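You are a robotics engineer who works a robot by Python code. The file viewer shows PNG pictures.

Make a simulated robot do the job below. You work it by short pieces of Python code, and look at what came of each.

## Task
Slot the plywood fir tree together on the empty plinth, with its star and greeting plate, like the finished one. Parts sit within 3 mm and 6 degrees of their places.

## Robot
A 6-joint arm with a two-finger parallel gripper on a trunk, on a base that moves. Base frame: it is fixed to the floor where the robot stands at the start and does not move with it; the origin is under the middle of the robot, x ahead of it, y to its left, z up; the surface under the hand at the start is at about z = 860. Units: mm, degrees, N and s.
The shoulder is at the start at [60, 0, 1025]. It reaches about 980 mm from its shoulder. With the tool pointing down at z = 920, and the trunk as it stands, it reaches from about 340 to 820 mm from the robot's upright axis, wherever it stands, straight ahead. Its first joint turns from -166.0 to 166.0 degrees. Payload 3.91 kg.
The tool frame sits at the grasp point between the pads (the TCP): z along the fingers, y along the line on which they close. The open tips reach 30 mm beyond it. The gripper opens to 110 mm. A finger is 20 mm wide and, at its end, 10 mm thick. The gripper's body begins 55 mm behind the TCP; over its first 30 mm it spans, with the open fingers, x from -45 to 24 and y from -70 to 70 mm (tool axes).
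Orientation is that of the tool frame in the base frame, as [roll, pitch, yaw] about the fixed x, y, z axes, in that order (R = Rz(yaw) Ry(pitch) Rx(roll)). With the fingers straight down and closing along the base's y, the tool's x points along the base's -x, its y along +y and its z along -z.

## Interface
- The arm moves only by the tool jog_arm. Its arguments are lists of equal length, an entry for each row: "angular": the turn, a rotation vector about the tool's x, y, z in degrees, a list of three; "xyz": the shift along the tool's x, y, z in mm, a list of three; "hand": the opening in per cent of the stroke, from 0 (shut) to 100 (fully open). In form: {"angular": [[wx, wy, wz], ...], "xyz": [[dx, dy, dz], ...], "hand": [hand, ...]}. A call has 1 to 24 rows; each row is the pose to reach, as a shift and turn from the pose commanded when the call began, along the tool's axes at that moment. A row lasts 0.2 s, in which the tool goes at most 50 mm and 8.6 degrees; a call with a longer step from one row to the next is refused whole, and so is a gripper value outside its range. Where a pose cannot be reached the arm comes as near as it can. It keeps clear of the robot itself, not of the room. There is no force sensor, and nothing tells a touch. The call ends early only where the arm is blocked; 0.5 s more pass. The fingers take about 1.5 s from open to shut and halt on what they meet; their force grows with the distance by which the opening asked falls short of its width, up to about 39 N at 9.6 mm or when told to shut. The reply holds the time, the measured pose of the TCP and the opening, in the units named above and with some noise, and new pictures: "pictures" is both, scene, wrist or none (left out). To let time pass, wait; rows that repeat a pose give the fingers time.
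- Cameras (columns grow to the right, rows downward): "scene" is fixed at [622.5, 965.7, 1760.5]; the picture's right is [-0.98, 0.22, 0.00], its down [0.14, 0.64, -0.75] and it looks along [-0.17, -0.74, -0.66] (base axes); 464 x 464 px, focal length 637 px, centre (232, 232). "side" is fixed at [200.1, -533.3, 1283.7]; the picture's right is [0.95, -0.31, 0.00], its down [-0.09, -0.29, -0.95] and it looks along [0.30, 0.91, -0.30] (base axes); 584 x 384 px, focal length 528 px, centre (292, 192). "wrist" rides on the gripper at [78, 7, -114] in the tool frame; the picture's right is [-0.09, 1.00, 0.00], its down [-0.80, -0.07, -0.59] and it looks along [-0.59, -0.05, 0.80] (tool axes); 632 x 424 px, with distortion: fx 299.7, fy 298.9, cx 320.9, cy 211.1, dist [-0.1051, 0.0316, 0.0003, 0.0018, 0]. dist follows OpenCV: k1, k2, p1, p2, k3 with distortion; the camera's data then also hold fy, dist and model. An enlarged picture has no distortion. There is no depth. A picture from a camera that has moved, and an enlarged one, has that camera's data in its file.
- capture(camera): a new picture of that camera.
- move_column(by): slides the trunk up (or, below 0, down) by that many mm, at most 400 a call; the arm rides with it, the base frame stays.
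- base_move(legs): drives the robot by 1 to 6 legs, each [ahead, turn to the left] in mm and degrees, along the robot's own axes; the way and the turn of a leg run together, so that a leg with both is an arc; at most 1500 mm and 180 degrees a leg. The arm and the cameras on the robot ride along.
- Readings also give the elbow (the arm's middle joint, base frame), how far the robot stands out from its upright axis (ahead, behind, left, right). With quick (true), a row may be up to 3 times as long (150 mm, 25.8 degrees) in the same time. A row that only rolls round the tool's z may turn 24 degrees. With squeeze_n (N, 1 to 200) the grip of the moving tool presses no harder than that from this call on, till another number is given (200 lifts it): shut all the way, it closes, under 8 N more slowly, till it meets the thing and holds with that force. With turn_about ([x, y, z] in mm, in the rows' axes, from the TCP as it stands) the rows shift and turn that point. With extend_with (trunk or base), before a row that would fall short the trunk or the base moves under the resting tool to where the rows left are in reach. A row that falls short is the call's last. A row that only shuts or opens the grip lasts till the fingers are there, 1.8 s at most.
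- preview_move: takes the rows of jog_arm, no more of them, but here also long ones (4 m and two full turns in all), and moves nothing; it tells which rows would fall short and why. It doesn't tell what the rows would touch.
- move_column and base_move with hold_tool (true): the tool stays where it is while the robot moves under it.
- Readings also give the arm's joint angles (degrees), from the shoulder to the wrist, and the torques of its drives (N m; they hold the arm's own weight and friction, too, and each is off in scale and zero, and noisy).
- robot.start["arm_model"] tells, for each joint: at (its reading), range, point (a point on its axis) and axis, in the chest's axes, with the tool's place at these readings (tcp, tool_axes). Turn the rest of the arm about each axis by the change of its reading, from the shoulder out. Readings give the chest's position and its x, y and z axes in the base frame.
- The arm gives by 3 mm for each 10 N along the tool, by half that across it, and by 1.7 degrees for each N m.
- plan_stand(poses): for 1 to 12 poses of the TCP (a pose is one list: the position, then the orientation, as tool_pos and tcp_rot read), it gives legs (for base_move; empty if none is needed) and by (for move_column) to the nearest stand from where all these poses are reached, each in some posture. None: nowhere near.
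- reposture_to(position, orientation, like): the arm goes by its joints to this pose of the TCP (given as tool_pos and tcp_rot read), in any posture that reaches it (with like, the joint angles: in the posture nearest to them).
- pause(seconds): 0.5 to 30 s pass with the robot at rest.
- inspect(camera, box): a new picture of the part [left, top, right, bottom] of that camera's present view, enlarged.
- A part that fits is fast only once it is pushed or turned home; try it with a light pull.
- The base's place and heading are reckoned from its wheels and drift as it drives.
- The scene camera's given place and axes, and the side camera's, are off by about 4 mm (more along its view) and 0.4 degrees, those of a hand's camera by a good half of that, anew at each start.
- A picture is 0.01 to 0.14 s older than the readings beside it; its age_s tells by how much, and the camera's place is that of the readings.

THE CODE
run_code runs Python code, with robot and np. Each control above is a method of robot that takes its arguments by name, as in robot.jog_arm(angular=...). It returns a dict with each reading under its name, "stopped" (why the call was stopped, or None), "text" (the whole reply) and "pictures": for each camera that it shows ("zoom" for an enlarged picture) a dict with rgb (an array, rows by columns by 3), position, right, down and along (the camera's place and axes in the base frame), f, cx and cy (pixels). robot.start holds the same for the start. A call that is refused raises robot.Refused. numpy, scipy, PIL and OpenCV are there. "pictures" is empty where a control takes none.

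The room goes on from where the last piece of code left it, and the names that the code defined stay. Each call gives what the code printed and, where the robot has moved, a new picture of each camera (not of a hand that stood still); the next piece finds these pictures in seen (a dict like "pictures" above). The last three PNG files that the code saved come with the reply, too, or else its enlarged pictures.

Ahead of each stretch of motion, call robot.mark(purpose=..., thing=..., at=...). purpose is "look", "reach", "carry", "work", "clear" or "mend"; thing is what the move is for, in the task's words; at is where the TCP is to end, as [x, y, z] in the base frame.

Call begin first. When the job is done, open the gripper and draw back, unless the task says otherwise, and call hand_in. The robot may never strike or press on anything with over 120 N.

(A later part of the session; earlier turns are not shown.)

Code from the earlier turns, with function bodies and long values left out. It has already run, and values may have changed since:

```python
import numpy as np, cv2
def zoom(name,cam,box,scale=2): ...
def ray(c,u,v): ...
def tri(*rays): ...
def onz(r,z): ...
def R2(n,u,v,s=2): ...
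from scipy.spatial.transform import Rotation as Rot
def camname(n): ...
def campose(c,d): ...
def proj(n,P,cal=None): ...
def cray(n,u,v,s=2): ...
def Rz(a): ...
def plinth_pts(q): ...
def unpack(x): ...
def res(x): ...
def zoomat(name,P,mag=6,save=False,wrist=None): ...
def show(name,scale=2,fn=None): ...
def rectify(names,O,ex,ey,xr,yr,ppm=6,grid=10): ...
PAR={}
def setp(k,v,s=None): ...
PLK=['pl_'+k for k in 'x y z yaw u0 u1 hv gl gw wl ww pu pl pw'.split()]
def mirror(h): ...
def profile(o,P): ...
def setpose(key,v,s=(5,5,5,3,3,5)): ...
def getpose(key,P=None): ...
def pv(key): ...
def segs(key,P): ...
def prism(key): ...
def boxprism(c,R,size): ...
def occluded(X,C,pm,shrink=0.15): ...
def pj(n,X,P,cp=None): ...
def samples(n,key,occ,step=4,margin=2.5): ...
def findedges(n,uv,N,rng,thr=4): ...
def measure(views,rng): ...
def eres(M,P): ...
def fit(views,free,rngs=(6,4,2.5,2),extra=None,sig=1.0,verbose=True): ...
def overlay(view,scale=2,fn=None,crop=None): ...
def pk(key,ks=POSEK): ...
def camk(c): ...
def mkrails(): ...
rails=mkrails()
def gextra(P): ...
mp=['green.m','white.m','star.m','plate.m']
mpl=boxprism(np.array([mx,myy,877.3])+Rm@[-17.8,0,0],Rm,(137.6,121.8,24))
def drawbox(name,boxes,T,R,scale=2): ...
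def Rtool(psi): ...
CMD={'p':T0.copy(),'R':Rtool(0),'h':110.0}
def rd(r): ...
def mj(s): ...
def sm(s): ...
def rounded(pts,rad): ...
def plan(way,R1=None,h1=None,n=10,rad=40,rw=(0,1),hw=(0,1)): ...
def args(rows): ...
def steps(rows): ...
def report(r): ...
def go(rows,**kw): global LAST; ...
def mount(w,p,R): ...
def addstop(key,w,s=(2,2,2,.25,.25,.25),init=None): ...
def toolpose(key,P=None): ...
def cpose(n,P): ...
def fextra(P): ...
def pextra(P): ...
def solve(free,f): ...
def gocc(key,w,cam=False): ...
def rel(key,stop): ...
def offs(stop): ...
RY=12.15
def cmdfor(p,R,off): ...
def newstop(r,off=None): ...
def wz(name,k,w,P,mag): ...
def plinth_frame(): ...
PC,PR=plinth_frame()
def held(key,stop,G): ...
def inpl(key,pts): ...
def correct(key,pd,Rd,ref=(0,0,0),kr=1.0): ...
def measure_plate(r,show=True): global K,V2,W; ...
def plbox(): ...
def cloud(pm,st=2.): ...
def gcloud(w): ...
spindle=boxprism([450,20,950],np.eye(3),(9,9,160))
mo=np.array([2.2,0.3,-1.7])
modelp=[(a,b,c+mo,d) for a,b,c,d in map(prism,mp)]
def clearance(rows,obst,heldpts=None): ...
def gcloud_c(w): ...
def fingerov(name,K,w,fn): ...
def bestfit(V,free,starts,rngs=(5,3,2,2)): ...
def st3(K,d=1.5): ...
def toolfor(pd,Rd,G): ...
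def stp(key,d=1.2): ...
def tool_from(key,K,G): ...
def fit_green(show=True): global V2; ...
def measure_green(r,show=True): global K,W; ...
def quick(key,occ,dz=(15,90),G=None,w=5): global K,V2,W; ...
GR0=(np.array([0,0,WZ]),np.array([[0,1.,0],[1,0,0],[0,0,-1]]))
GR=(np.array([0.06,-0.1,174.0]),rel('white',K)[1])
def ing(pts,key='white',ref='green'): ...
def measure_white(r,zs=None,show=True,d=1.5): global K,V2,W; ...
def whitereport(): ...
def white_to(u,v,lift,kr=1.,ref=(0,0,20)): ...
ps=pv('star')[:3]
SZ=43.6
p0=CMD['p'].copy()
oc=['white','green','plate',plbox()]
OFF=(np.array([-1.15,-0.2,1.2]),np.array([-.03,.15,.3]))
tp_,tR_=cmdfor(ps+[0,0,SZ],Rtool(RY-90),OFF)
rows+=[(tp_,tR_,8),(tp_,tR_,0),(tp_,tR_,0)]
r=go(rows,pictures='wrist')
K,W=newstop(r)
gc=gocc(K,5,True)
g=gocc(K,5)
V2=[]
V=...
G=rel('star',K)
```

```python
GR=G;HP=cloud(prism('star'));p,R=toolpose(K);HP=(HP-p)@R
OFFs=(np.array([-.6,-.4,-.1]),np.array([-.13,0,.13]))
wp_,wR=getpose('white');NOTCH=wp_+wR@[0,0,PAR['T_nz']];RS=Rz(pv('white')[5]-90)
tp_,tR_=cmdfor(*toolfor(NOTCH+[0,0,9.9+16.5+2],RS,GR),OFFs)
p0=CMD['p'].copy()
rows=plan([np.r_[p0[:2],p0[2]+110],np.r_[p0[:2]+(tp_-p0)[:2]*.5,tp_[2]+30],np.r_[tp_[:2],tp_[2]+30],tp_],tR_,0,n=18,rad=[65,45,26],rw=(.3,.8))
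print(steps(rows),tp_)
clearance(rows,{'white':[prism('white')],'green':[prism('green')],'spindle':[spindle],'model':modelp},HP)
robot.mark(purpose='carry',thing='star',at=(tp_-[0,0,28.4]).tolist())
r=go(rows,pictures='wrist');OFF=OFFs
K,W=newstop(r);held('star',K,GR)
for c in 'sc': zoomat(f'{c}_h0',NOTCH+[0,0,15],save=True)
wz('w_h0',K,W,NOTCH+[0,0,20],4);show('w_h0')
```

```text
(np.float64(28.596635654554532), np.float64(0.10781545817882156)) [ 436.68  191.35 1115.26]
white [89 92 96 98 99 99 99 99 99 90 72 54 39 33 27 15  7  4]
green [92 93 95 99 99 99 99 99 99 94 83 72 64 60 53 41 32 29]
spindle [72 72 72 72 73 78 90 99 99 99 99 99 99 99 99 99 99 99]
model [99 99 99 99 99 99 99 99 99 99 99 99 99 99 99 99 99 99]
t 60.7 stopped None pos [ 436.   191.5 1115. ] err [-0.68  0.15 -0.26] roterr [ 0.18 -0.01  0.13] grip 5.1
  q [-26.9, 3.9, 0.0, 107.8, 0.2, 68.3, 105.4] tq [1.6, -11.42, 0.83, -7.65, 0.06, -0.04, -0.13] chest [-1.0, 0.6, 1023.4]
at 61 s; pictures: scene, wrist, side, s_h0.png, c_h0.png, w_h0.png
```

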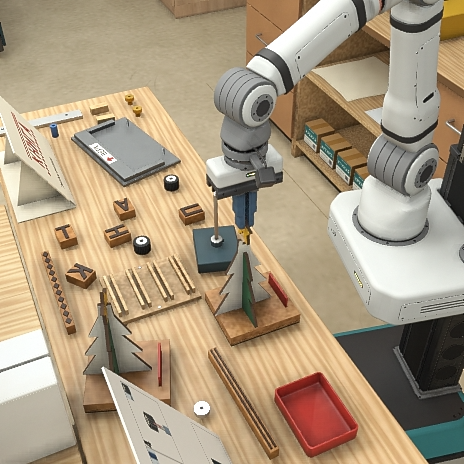

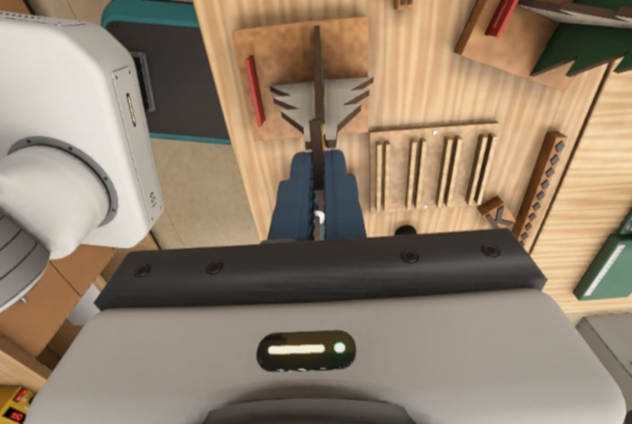

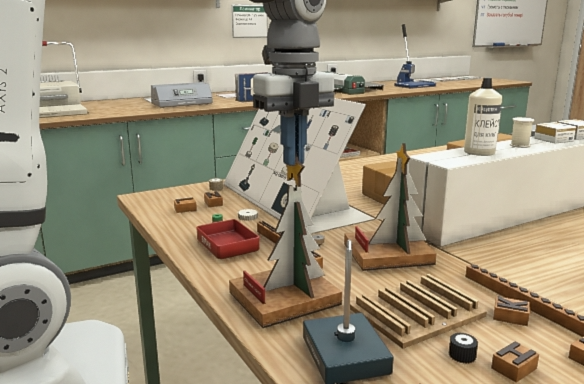

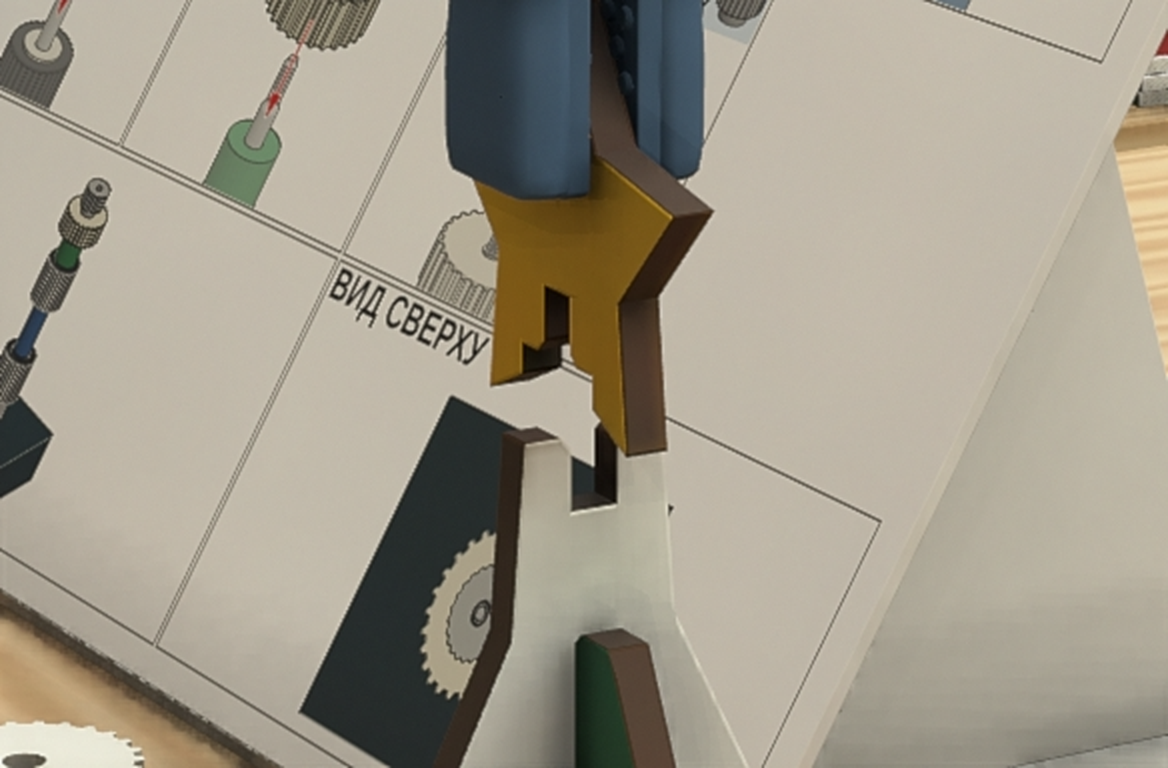

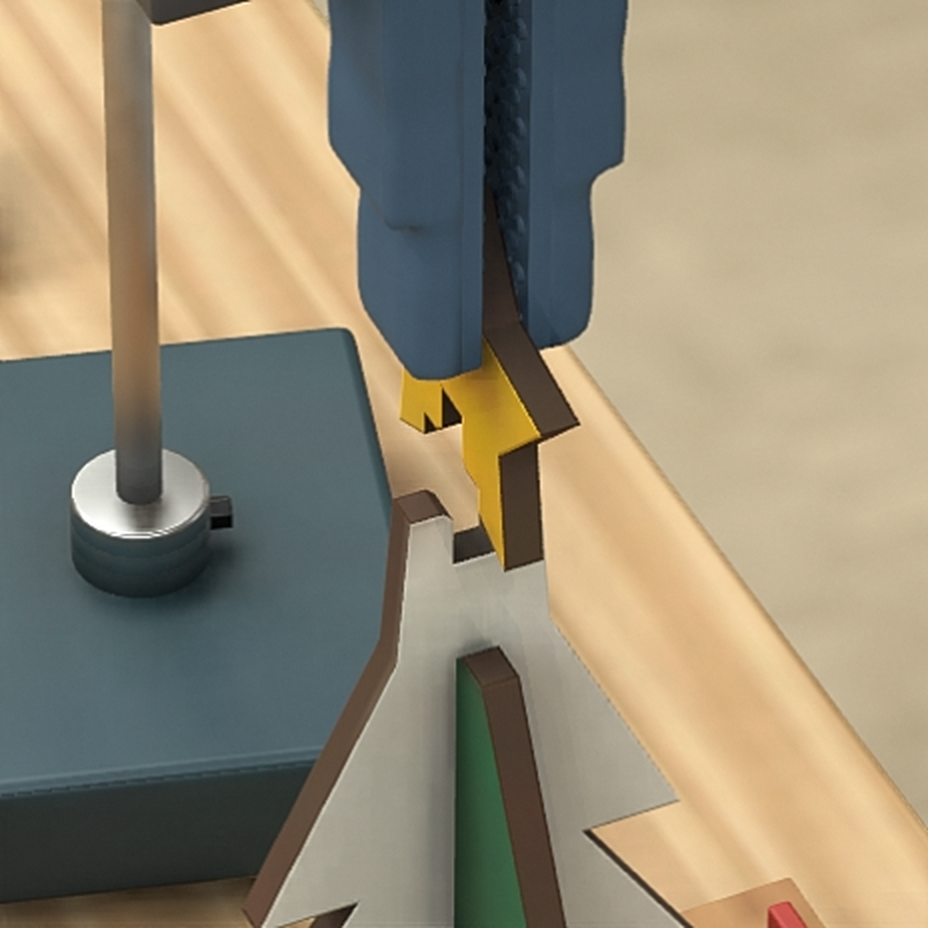

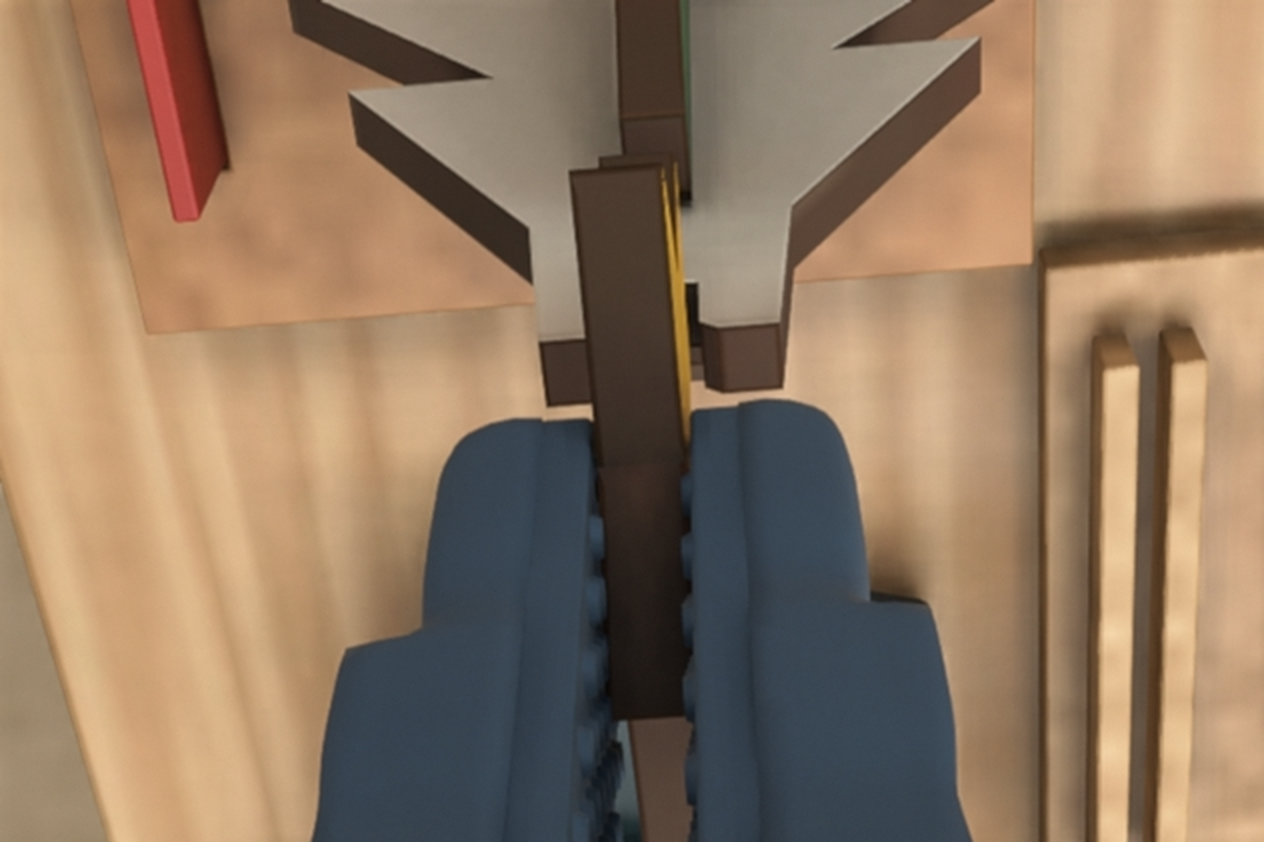

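```python
_prof0=profile
for k,v in dict(a=-7.,b=1.2,cy=9.3,cz=-8.6,dz=-13.2).items(): setp('S_'+k,v,1.5)
def profile(o,P):
    if o.startswith('star'):
        g=lambda k:P['S_'+k];s=g('sw')/2
        return mirror([(s,0),(s,g('a')),(s+g('b'),g('cz')),(g('cy'),g('cz')),(g('cy'),g('dz')),(g('y4'),g('z4')),(g('y3'),g('z3')),(g('y2'),g('z2')),(g('y1'),g('z1')),(0.01,g('z0'))]),g('t')
    return _prof0(o,P)
def fit_star(shape=False):
    global V2
    gc=gocc(K,5,True);oc=['star','white','green']
    V2=[(f'{c}_h0',['star'],oc+gc) for c in 'sc']
    bestfit(V2,pk('star'),stp('star',1.2),rngs=(5,3,2))
    tool_from('star',K,GR);g=gocc(K,5)
    Vw=[('w_h0',['star','white','green'],oc+g),('w_h1',['plinth','white','green'],oc+g+['plate',plbox()])]
    bestfit(Vw,camk(K),st3(K,.8),rngs=(4,3,2))
    V2=[(f'{c}_h0',['star','white','green'],oc+gc) for c in 'sc']+[(f'{c}_h1',['white','green'],oc+['plate',plbox()]) for c in 'sc']+Vw
    for k in('white','green'): setpose(k,pv(k))
    sd=fit(V2,pk('star')+pk('white')+pk('green')+camk(K)+(['S_a','S_b','S_cy','S_cz','S_dz','S_z4','S_y4','S_sw'] if shape else []),rngs=(3,2,2))
    whitereport()
    wp_,wR=getpose('white');N=wp_+wR@[0,0,PAR['T_nz']]
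    print('star',pv('star'),'rel. notch (u,v,z): slot top / mouth',((np.array([[0,0,0],[0,0,-8]])@getpose('star')[1].T+getpose('star')[0]-N)@PR).round(2).tolist(),[round(sd[k],2) for k in pk('star')])
    print('star in tool',rel('star',K)[0],'true - cmd',offs(K))
def starpics():
    for c in 'sc': zoomat(f'{c}_h0',NOTCH+[0,0,5]);zoomat(f'{c}_h1',PC+[0,0,50])
    wz('w_h0',K,W,NOTCH+[0,10,10],4);wz('w_h1',K,W,PC+[0,0,50],3)
starpics();fit_star(True)
print({k:round(float(PAR[k]),2) for k in PAR if k.startswith('S_')})
overlay(V2[0],fn='o1');overlay(V2[1],fn='o2');overlay(V2[4],fn='o3')
```

```text
score 170 of 251
score 996 of 1653
s_h0/star n156 m0.15; s_h0/white n165 m0.27; s_h0/green n77 m0.21; c_h0/star n98 m0.13; c_h0/white n283 m0.18; c_h0/green n124 m0.10; s_h1/white n419 m0.21; s_h1/green n260 m0.22; c_h1/white n533 m0.16; c_h1/green n320 m0.11; w_h0/star n122 m0.23; w_h0/white n526 m0.19; w_h0/green n138 m0.17; w_h1/plinth n255 m0.45; w_h1/white n380 m0.19; w_h1/green n230 m0.37
white [436.3  189.77 887.97  -0.05   0.13 101.45] green [436.19 190.23 887.89  -0.03  -0.01  11.2 ]
white axis (bottom, slot top, top) in plinth [[0.0, -0.24, -14.93], [-0.06, -0.06, 64.07], [-0.15, 0.17, 165.07]]
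green axis (base, slot bottom, top) in plinth [[-0.02, 0.26, 0.29], [-0.04, 0.3, 63.89], [-0.05, 0.33, 139.19]]
star [ 435.64  190.77 1070.6     0.18    0.     11.48] rel. notch (u,v,z): slot top / mouth [[-0.31, 0.75, 27.81], [-0.31, 0.78, 19.81]] [np.float64(0.03), np.float64(0.07), np.float64(0.05), np.float64(0.11), np.float64(0.08), np.float64(0.09)]
star in tool [-0.78 -0.05 44.42] true - cmd (array([-1.06,  0.19, -0.25]), array([ 0.09, -0.01,  0.26]))
{'S_t': 5.9, 'S_z0': 36.75, 'S_y1': 9.3, 'S_z1': 19.95, 'S_y2': 28.25, 'S_z2': 16.27, 'S_y3': 15.0, 'S_z3': 2.1, 'S_y4': 17.37, 'S_z4': -17.02, 'S_sw': 6.38, 'S_a': -7.2, 'S_b': 1.58, 'S_cy': 9.04, 'S_cz': -8.8, 'S_dz': -13.01}
at 61 s; pictures: o1.png, o2.png, o3.png
```

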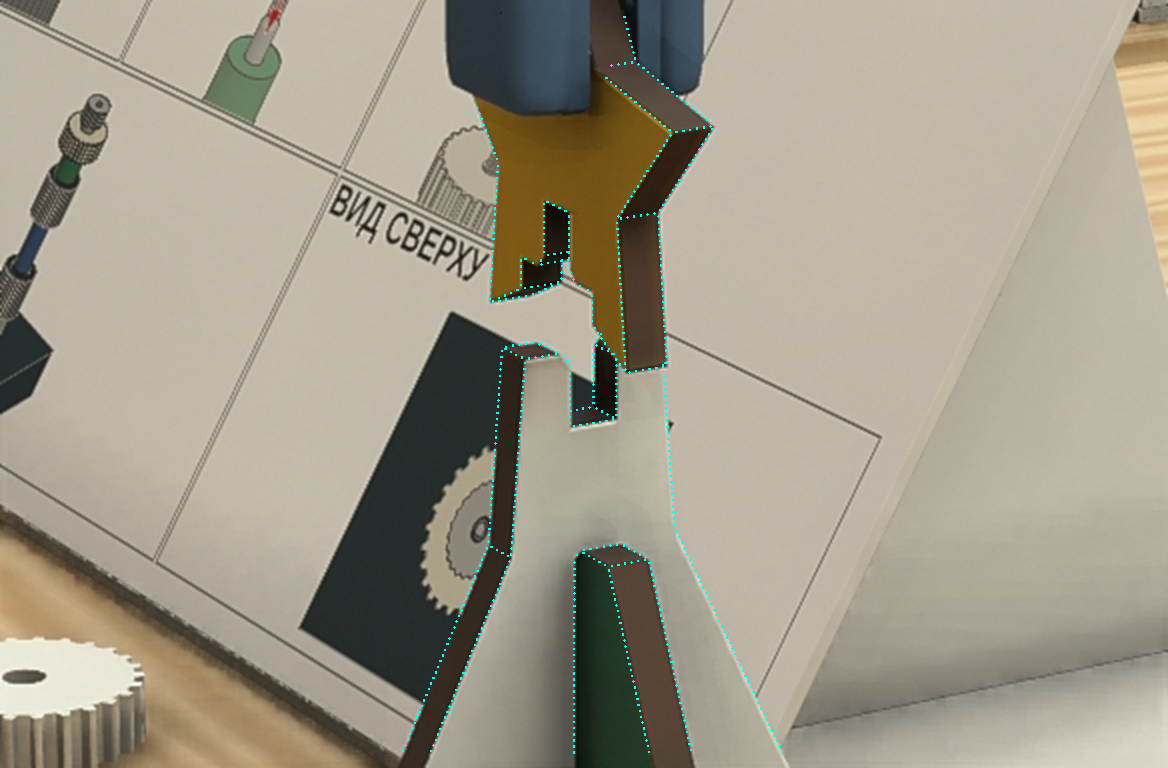

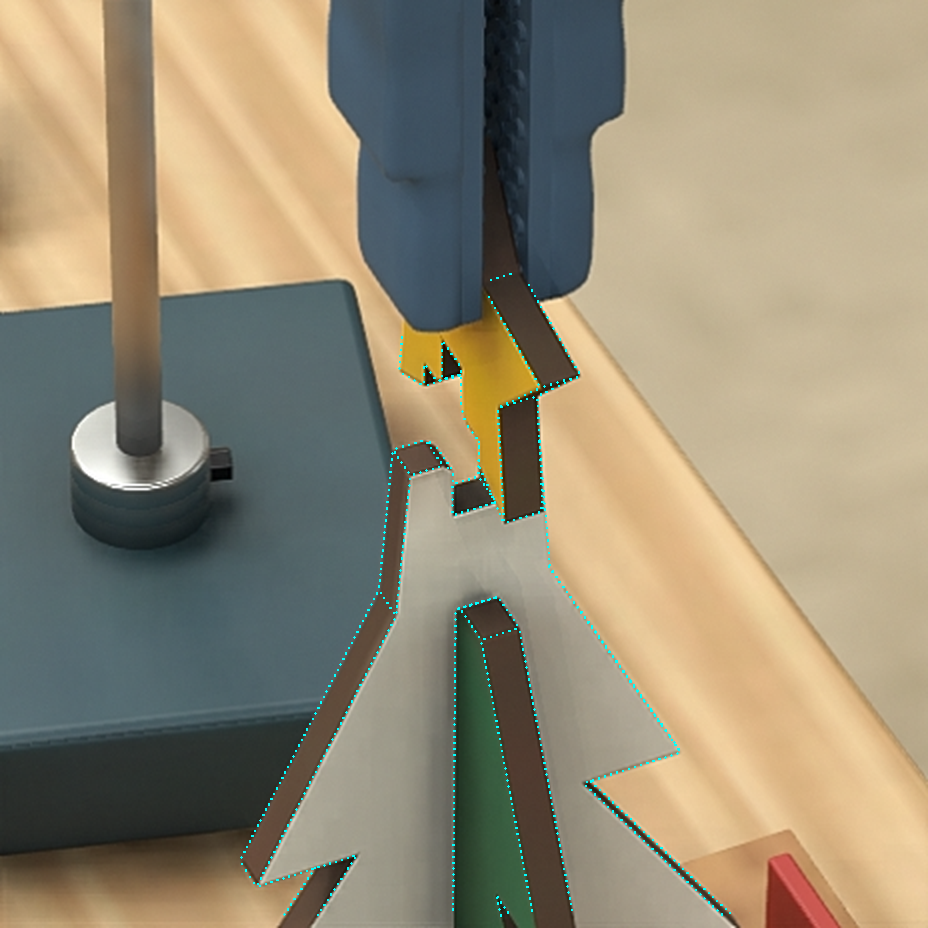

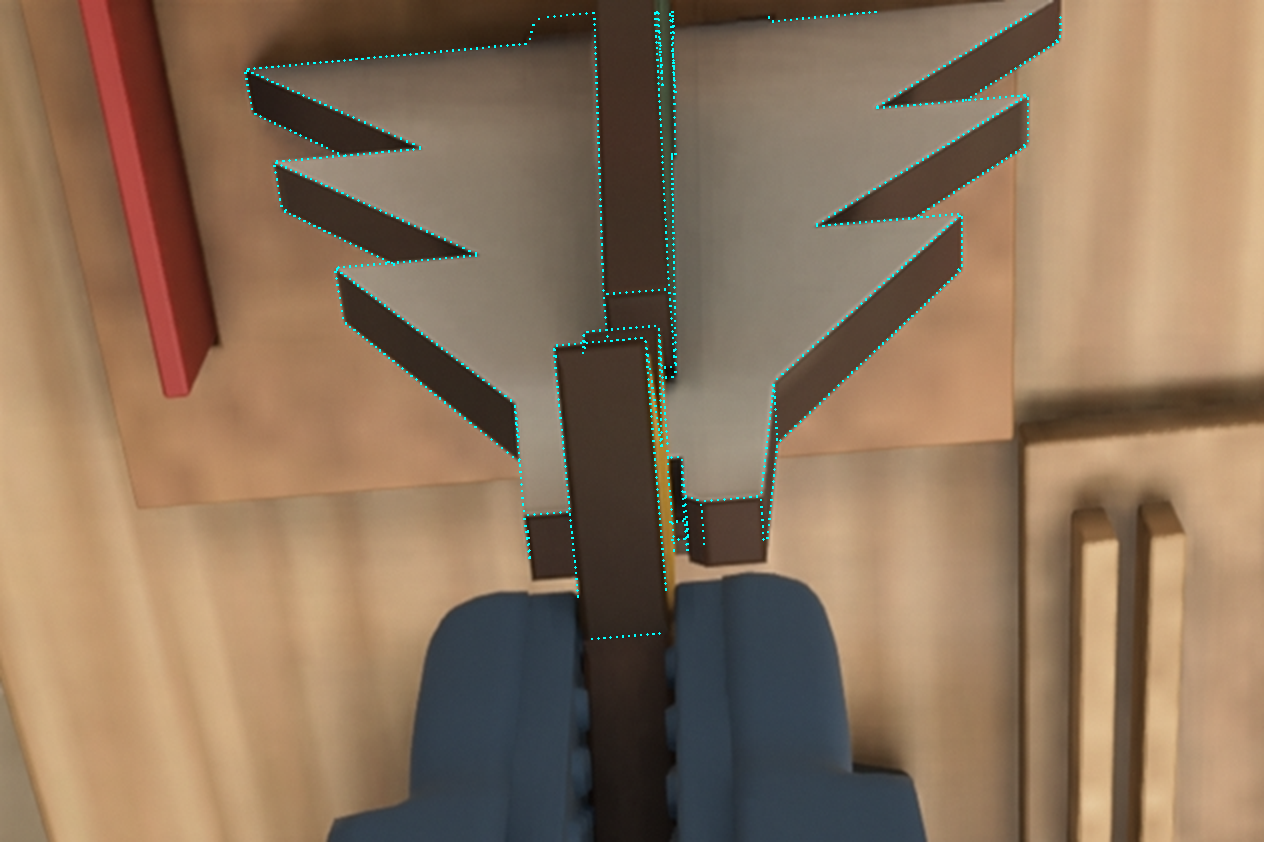

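```python
OFF=offs(K);GR=rel('star',K)
p0=CMD['p'].copy();p1=p0+PR@[.3,-.75,-16.3]
rows=[(np.r_[p1[:2],p0[2]-f],CMD['R'],0) for f in [2,6,10.5,14.3]]+[(p1,CMD['R'],0)]
r=go(rows,pictures='wrist')
K,W=newstop(r);held('star',K,GR);starpics();fit_star()
overlay(V2[0],fn='o1');overlay(V2[1],fn='o2')
```

```text
t 62.1 stopped None pos [ 437.   190.3 1098.5] err [-0.12 -0.38 -0.46] roterr [ 0.18 -0.01  0.13] grip 5.1
  q [-26.7, 4.6, 0.0, 109.5, 0.2, 66.0, 105.2] tq [1.1, -11.43, 0.89, -7.86, 0.11, -0.05, -0.09] chest [-1.1, 0.5, 1023.4]
score 156 of 208
score 939 of 1531
s_h0/star n123 m0.16; s_h0/white n141 m0.25; s_h0/green n80 m0.20; c_h0/star n85 m0.12; c_h0/white n267 m0.17; c_h0/green n125 m0.11; s_h1/white n421 m0.20; s_h1/green n260 m0.25; c_h1/white n532 m0.18; c_h1/green n322 m0.13; w_h0/star n135 m0.16; w_h0/white n445 m0.19; w_h0/green n105 m0.13; w_h1/plinth n242 m0.66; w_h1/white n374 m0.20; w_h1/green n230 m0.40
white [436.29 189.69 887.97  -0.03   0.17 101.46] green [436.21 190.3  887.87   0.    -0.03  11.23]
white axis (bottom, slot top, top) in plinth [[-0.03, -0.33, -14.93], [-0.07, -0.09, 64.07], [-0.13, 0.22, 165.07]]
green axis (base, slot bottom, top) in plinth [[0.0, 0.33, 0.27], [-0.03, 0.32, 63.87], [-0.06, 0.32, 139.17]]
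star [ 436.62  189.5  1055.5     0.16    0.07   11.54] rel. notch (u,v,z): slot top / mouth [[0.38, -0.72, 12.71], [0.37, -0.7, 4.71]] [np.float64(0.03), np.float64(0.09), np.float64(0.04), np.float64(0.12), np.float64(0.07), np.float64(0.08)]
star in tool [-0.7  -0.02 44.13] true - cmd (array([-0.51, -0.43,  0.67]), array([0.04, 0.01, 0.29]))
at 62 s; pictures: scene, wrist, side, o1.png, o2.png
```

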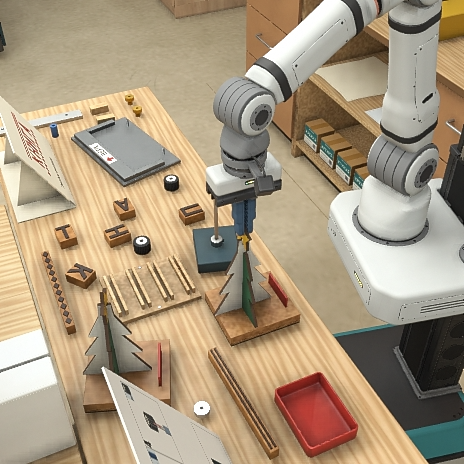

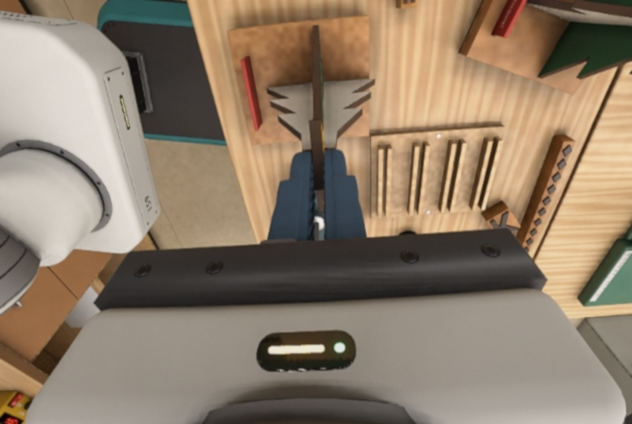

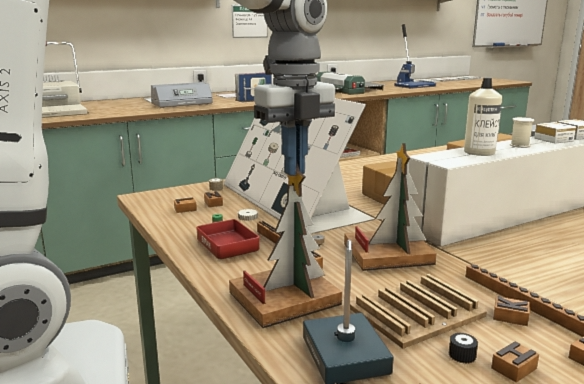

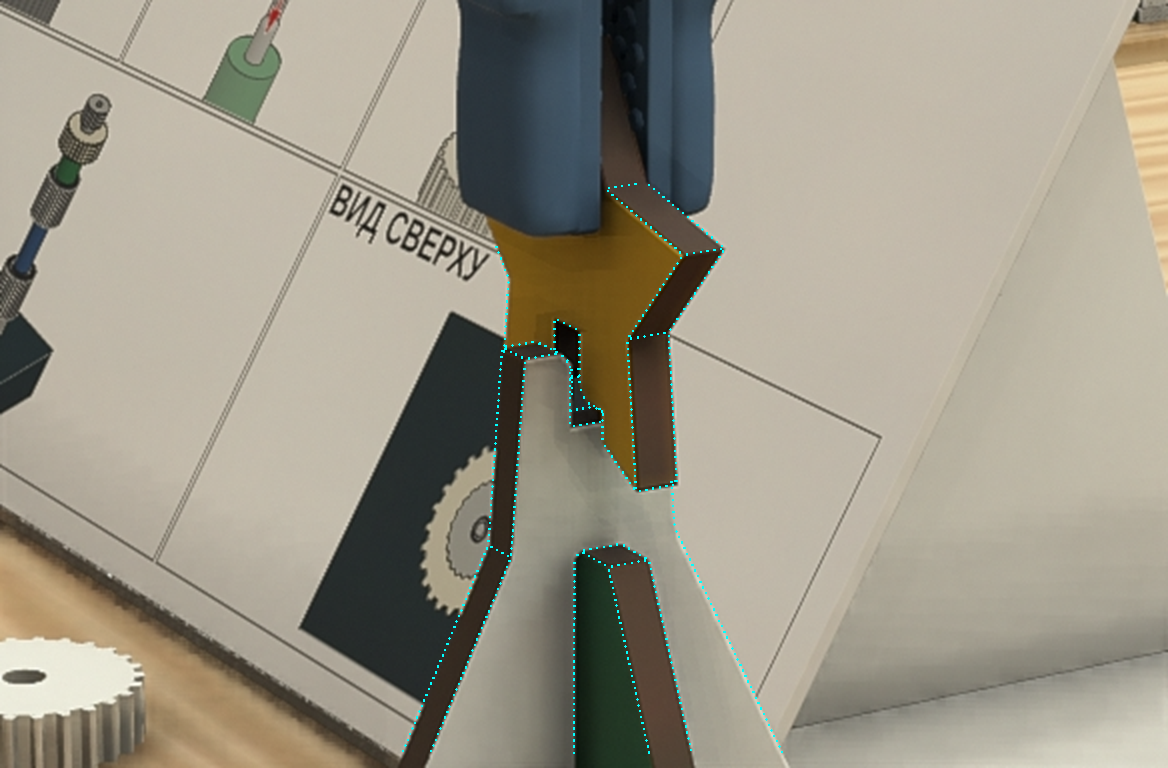

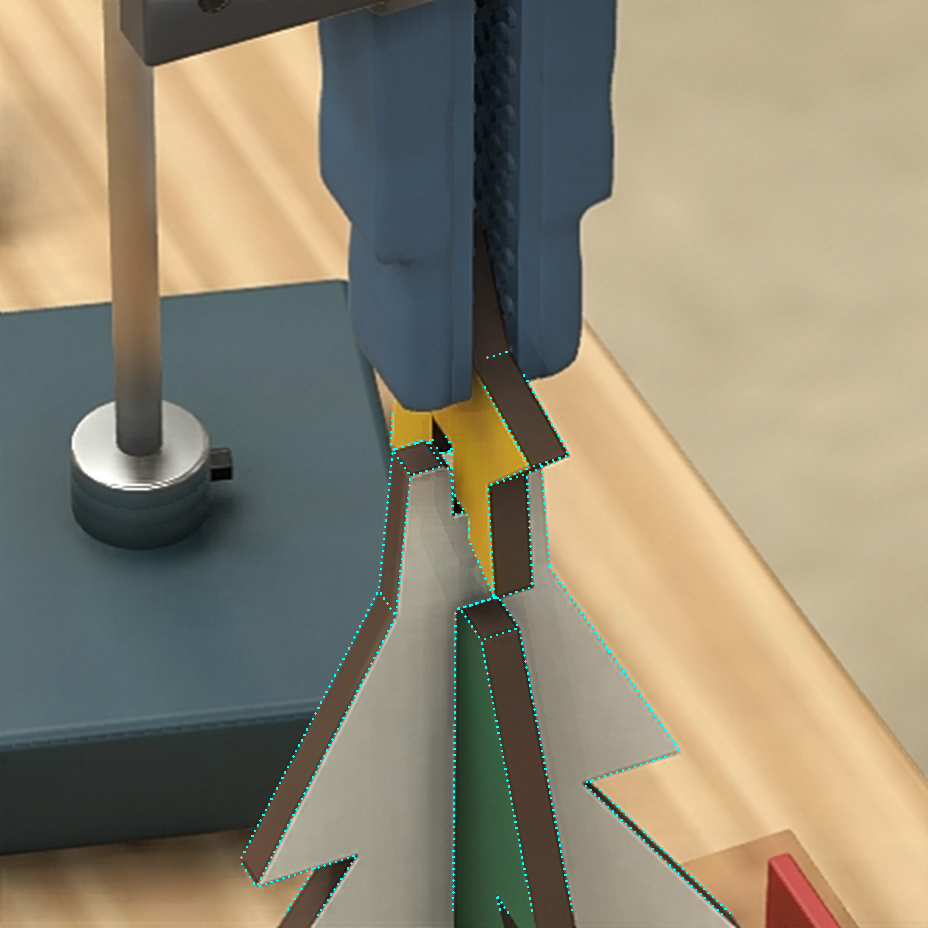

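```python
OFF=offs(K);GR=rel('star',K)
p0=CMD['p'].copy();p1=p0+PR@[-.22,.42,-7.5]
robot.mark(purpose='work',thing='star',at=(p0+[0,0,-13.5]).tolist())
rows=[(np.r_[p1[:2],p0[2]-f],CMD['R'],0) for f in [1,3,5.5]]+[(p1,CMD['R'],0)]
r=go(rows,pictures='wrist')
K,W=newstop(r);held('star',K,GR);starpics();fit_star()
overlay(V2[0],fn='o1')
```

```text
t 63.2 stopped None pos [ 437.7  190.8 1090.1] err [ 0.88 -0.25 -1.36] roterr [ 0.18 -0.01  0.13] grip 5.1
  q [-26.7, 5.1, 0.0, 110.3, 0.2, 64.7, 105.2] tq [1.1, -12.29, 0.92, -7.6, 0.12, -0.02, -0.09] chest [-1.0, 0.6, 1023.4]
score 142 of 197
score 710 of 1347
s_h0/star n108 m0.40; s_h0/white n145 m0.29; s_h0/green n76 m0.23; c_h0/star n85 m0.60; c_h0/white n257 m0.18; c_h0/green n116 m0.12; s_h1/white n421 m0.17; s_h1/green n260 m0.25; c_h1/white n534 m0.19; c_h1/green n312 m0.13; w_h0/star n113 m0.65; w_h0/white n405 m0.20; w_h0/green n75 m0.09; w_h1/plinth n236 m0.63; w_h1/white n373 m0.18; w_h1/green n199 m0.42
white [436.34 189.77 888.02   0.16   0.07 101.24] green [436.22 190.32 887.86   0.05  -0.03  11.24]
white axis (bottom, slot top, top) in plinth [[-0.01, -0.24, -14.88], [0.21, -0.14, 64.12], [0.49, -0.01, 165.12]]
green axis (base, slot bottom, top) in plinth [[0.03, 0.35, 0.26], [-0.0, 0.29, 63.86], [-0.04, 0.22, 139.16]]
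star [ 437.26  189.62 1046.92    0.19    0.6    11.12] rel. notch (u,v,z): slot top / mouth [[0.44, -0.52, 4.09], [0.36, -0.49, -3.91]] [np.float64(0.03), np.float64(0.13), np.float64(0.07), np.float64(0.21), np.float64(0.1), np.float64(0.11)]
star in tool [-1.11 -0.02 44.31] true - cmd (array([ 0.32, -0.25, -0.24]), array([-0.01, -0.01,  0.33]))
at 63 s; pictures: scene, wrist, side, o1.png
```

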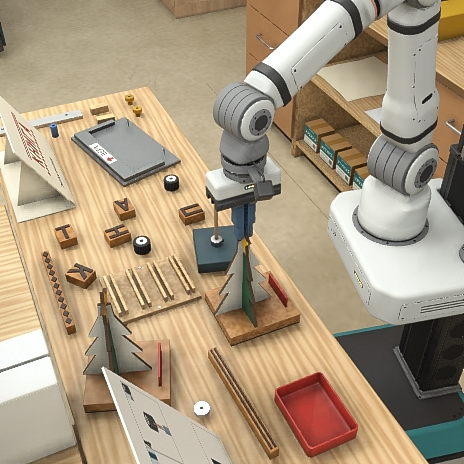

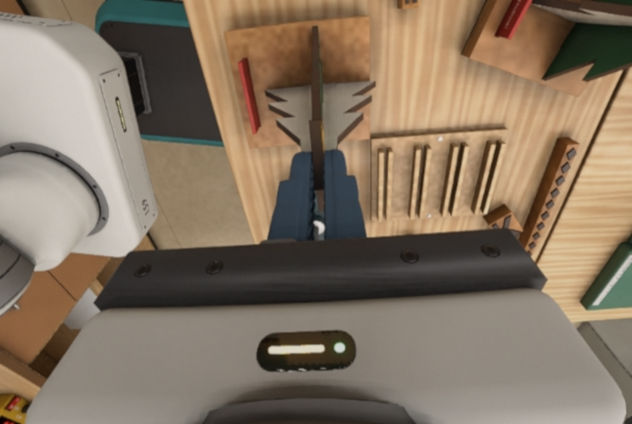

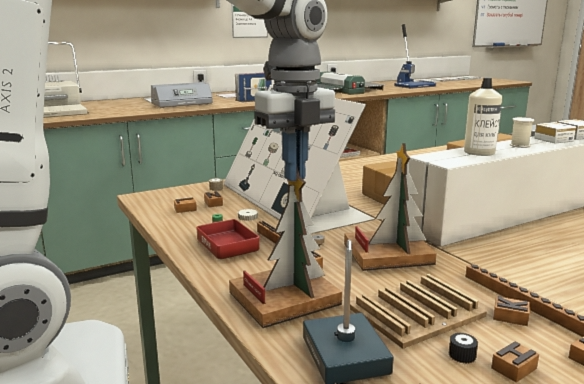

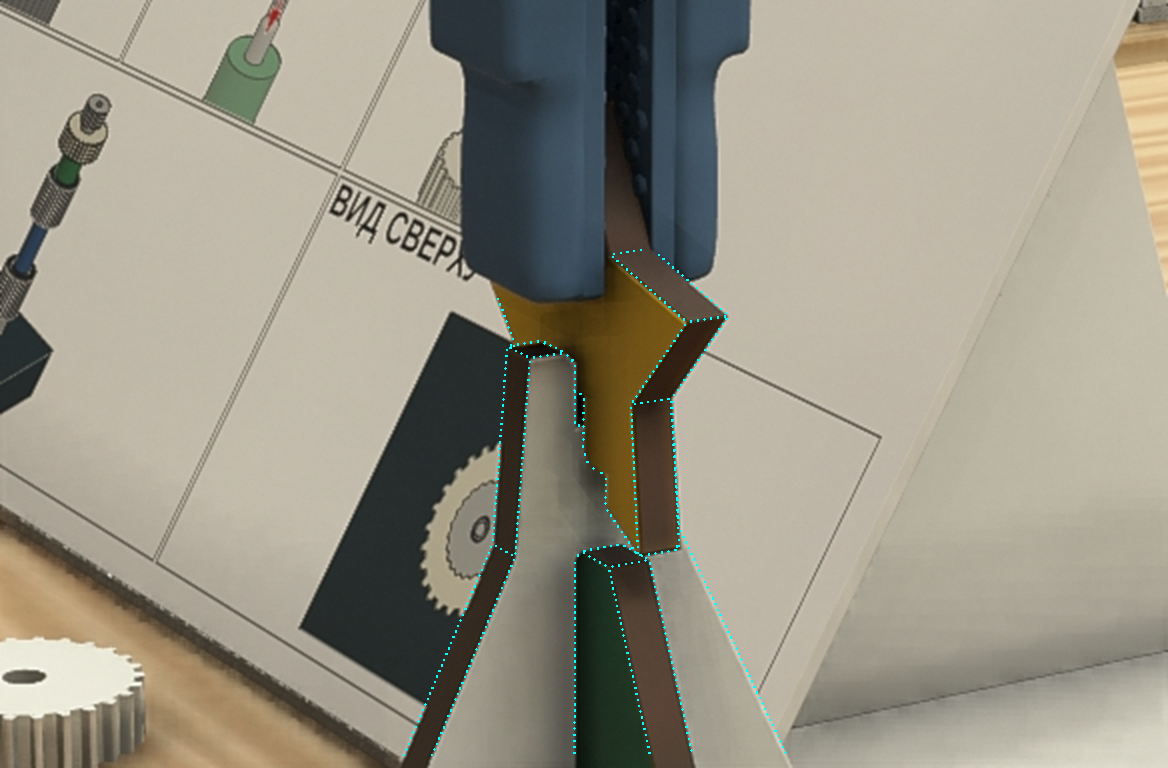

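```python
OFF=offs(K)
p0=CMD['p'].copy();p1=p0+PR@[-.65,.3,-5.2]
rows=[(np.r_[p1[:2],p0[2]-f],CMD['R'],0) for f in [1.5,3.8]]+[(p1,CMD['R'],0)]
r=go(rows,pictures='wrist')
K,W=newstop(r);held('star',K,GR);starpics();fit_star()
overlay(V2[0],fn='o1')
```

```text
t 64.0 stopped None pos [ 436.3  190.  1085.5] err [ 0.17 -1.21 -0.76] roterr [0.16 0.09 0.13] grip 5.1
  q [-26.8, 5.2, 0.0, 110.9, 0.2, 64.1, 105.3] tq [0.79, -12.25, 0.92, -7.46, 0.13, 0.16, -0.04] chest [-1.0, 0.6, 1023.5]
score 131 of 198
score 672 of 1313
s_h0/star n105 m0.17; s_h0/white n129 m0.28; s_h0/green n73 m0.20; c_h0/star n75 m0.16; c_h0/white n240 m0.17; c_h0/green n113 m0.10; s_h1/white n417 m0.21; s_h1/green n260 m0.25; c_h1/white n534 m0.18; c_h1/green n306 m0.12; w_h0/star n142 m0.14; w_h0/white n385 m0.19; w_h0/green n94 m0.16; w_h1/plinth n246 m0.71; w_h1/white n373 m0.17; w_h1/green n219 m0.35
white [436.3  189.77 887.97  -0.03   0.1  101.23] green [436.23 190.4  887.87   0.03  -0.03  11.25]
white axis (bottom, slot top, top) in plinth [[-0.0, -0.23, -14.93], [-0.04, -0.1, 64.07], [-0.09, 0.08, 165.07]]
green axis (base, slot bottom, top) in plinth [[0.05, 0.43, 0.26], [0.02, 0.39, 63.86], [-0.02, 0.36, 139.16]]
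star [ 436.17  190.09 1043.17    0.03    0.11   11.58] rel. notch (u,v,z): slot top / mouth [[0.01, 0.07, 0.38], [-0.01, 0.07, -7.62]] [np.float64(0.03), np.float64(0.11), np.float64(0.05), np.float64(0.14), np.float64(0.08), np.float64(0.08)]
star in tool [-0.77 -0.02 44.17] true - cmd (array([ 0.02, -0.28,  1.07]), array([-0.01,  0.02,  0.31]))
at 64 s; pictures: scene, wrist, side, o1.png
```

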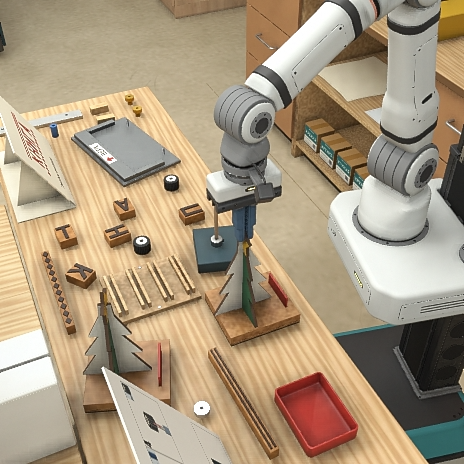

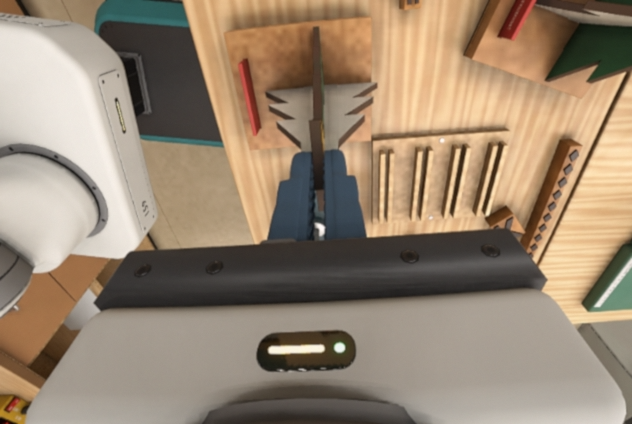

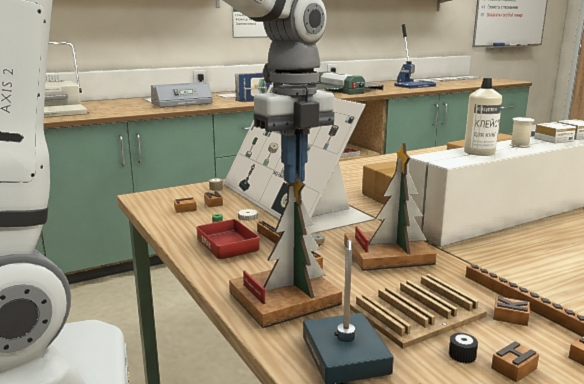

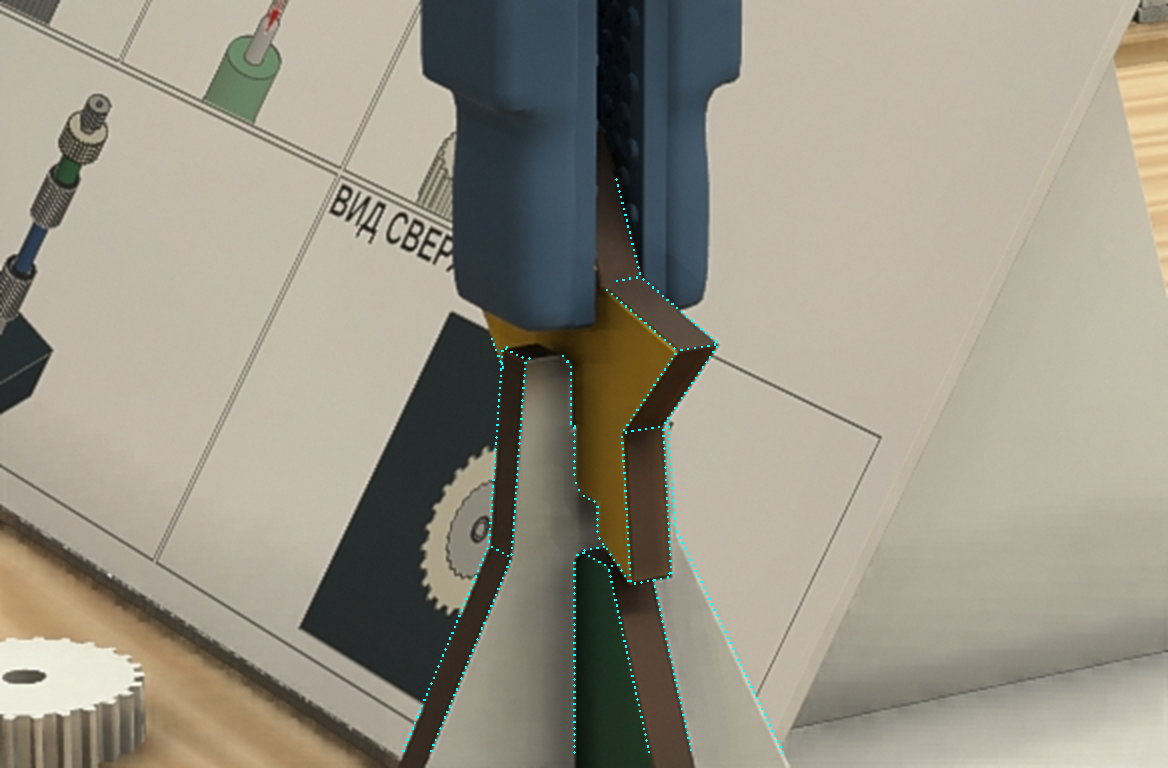

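```python
p0=CMD['p'].copy();p1=p0+[-60,0,125]
robot.mark(purpose='clear',thing='star',at=p1.tolist())
r=go([(CMD['p'],CMD['R'],28)])
assert r['grip_width']>15
r=go(plan([p0+[0,0,85],p1],None,80,n=8,rad=35),pictures='none')
allp=['white','green','star','plate'];oc=allp+[plbox()];V=[]
for i,P_ in enumerate((PC+PR@[-35,0,20],PC+[0,0,85],PC+[0,0,155])):
    for c in 'sc': zoomat(f'{c}_z{i}',P_);V.append((f'{c}_z{i}',allp+['plinth'],oc))
for k in allp: setpose(k,pv(k))
pl0=[PAR[k] for k in PLK[:4]]
fit(V,sum([pk(k) for k in allp],[])+PLK[:4],rngs=(5,3,2,2))
print('plinth shift',np.array([PAR[k] for k in PLK[:4]])-pl0)
for k in allp: print(k,'in plinth',inpl(k,[0,0,0])[0],'tilt',pv(k)[3:5],'yaw',round(pv(k)[5]-PAR['pl_yaw'],2))
# model again, with the final calibration
for k in mp: setpose(k,pv(k)+np.r_[mo,0,0,0])
mpl=(mpl[0],mpl[1],mpl[2]+mo,mpl[3]);VM=[]
for i,z in enumerate((925,1025)):
    for c in 'sc': zoomat(f'{c}_m{i}',[660,288,z]);VM.append((f'{c}_m{i}',mp,mp+[mpl]))
fit(VM,sum([pk(k) for k in mp],[]),rngs=(8,5,3,2),verbose=False)
q=getpose('green.m')[0];Q=Rz(pv('green.m')[5])
for k in mp: print(k,(getpose(k)[0]-[q[0],q[1],PAR['pl_z']])@Q,round(pv(k)[5]-pv('green.m')[5],1))
zoom('s_end','side',[215,130,460,335]);zoom('c_end','scene',[70,205,315,430]);overlay(V[4],fn='o1')
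```

```text
t 64.7 stopped None pos [ 436.3  190.  1085.3] err [ 0.17 -1.21 -0.96] roterr [0.16 0.09 0.13] grip 28.2
  q [-26.8, 5.2, 0.0, 110.9, 0.2, 64.0, 105.3] tq [1.07, -11.97, 0.82, -7.75, 0.14, 0.04, -0.09] chest [-1.0, 0.5, 1023.4]
t 66.7 stopped None pos [ 376.8  190.3 1211.1] err [ 0.67 -0.91 -0.16] roterr [ 0.02 -0.25  0.13] grip 79.9
  q [-31.2, -5.8, 0.0, 103.2, -0.3, 82.5, 109.8] tq [1.44, -7.77, 0.83, -8.44, 0.22, 0.13, -0.12] chest [-1.2, 0.5, 1023.4]
s_z0/white n315 m0.27; s_z0/green n201 m0.32; s_z0/plate n140 m0.25; s_z0/plinth n238 m0.09; c_z0/white n409 m0.16; c_z0/green n322 m0.14; c_z0/star n11 m0.21; c_z0/plate n121 m0.18; c_z0/plinth n228 m0.24; s_z1/white n361 m0.22; s_z1/green n278 m0.25; s_z1/star n11 m0.33; c_z1/white n535 m0.15; c_z1/green n254 m0.10; c_z1/star n94 m0.16; c_z1/plate n72 m0.15; c_z1/plinth n143 m0.16; s_z2/white n150 m0.23; s_z2/green n86 m0.22; s_z2/star n188 m0.18; c_z2/white n286 m0.18; c_z2/green n138 m0.11; c_z2/star n159 m0.10; c_z2/plate n41 m0.20; c_z2/plinth n34 m0.19
plinth shift [ 0.   -0.01 -0.03 -0.05]
white in plinth [ 0.03 -0.12  0.43] tilt [-0.04  0.07] yaw 89.95
green in plinth [0.04 0.35 0.33] tilt [-0.01 -0.03] yaw -0.13
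star in plinth [ -0.41  -0.06 154.94] tilt [-0.07 -0.  ] yaw 0.19
plate in plinth [-71.21   0.15  23.96] tilt [-0.03  0.31] yaw 0.03
green.m [0.  0.  0.6] 0.0
white.m [0.33 1.01 0.51] 90.6
star.m [ -0.     0.32 155.  ] -0.1
plate.m [-71.16   0.24  24.26] -0.0
s_end (384, 584, 3) 988.1 206.8 116.1
c_end (464, 464, 3) 1207.2 306.8 70.1
at 67 s; pictures: scene, wrist, side, s_end.png, c_end.png, o1.png
```

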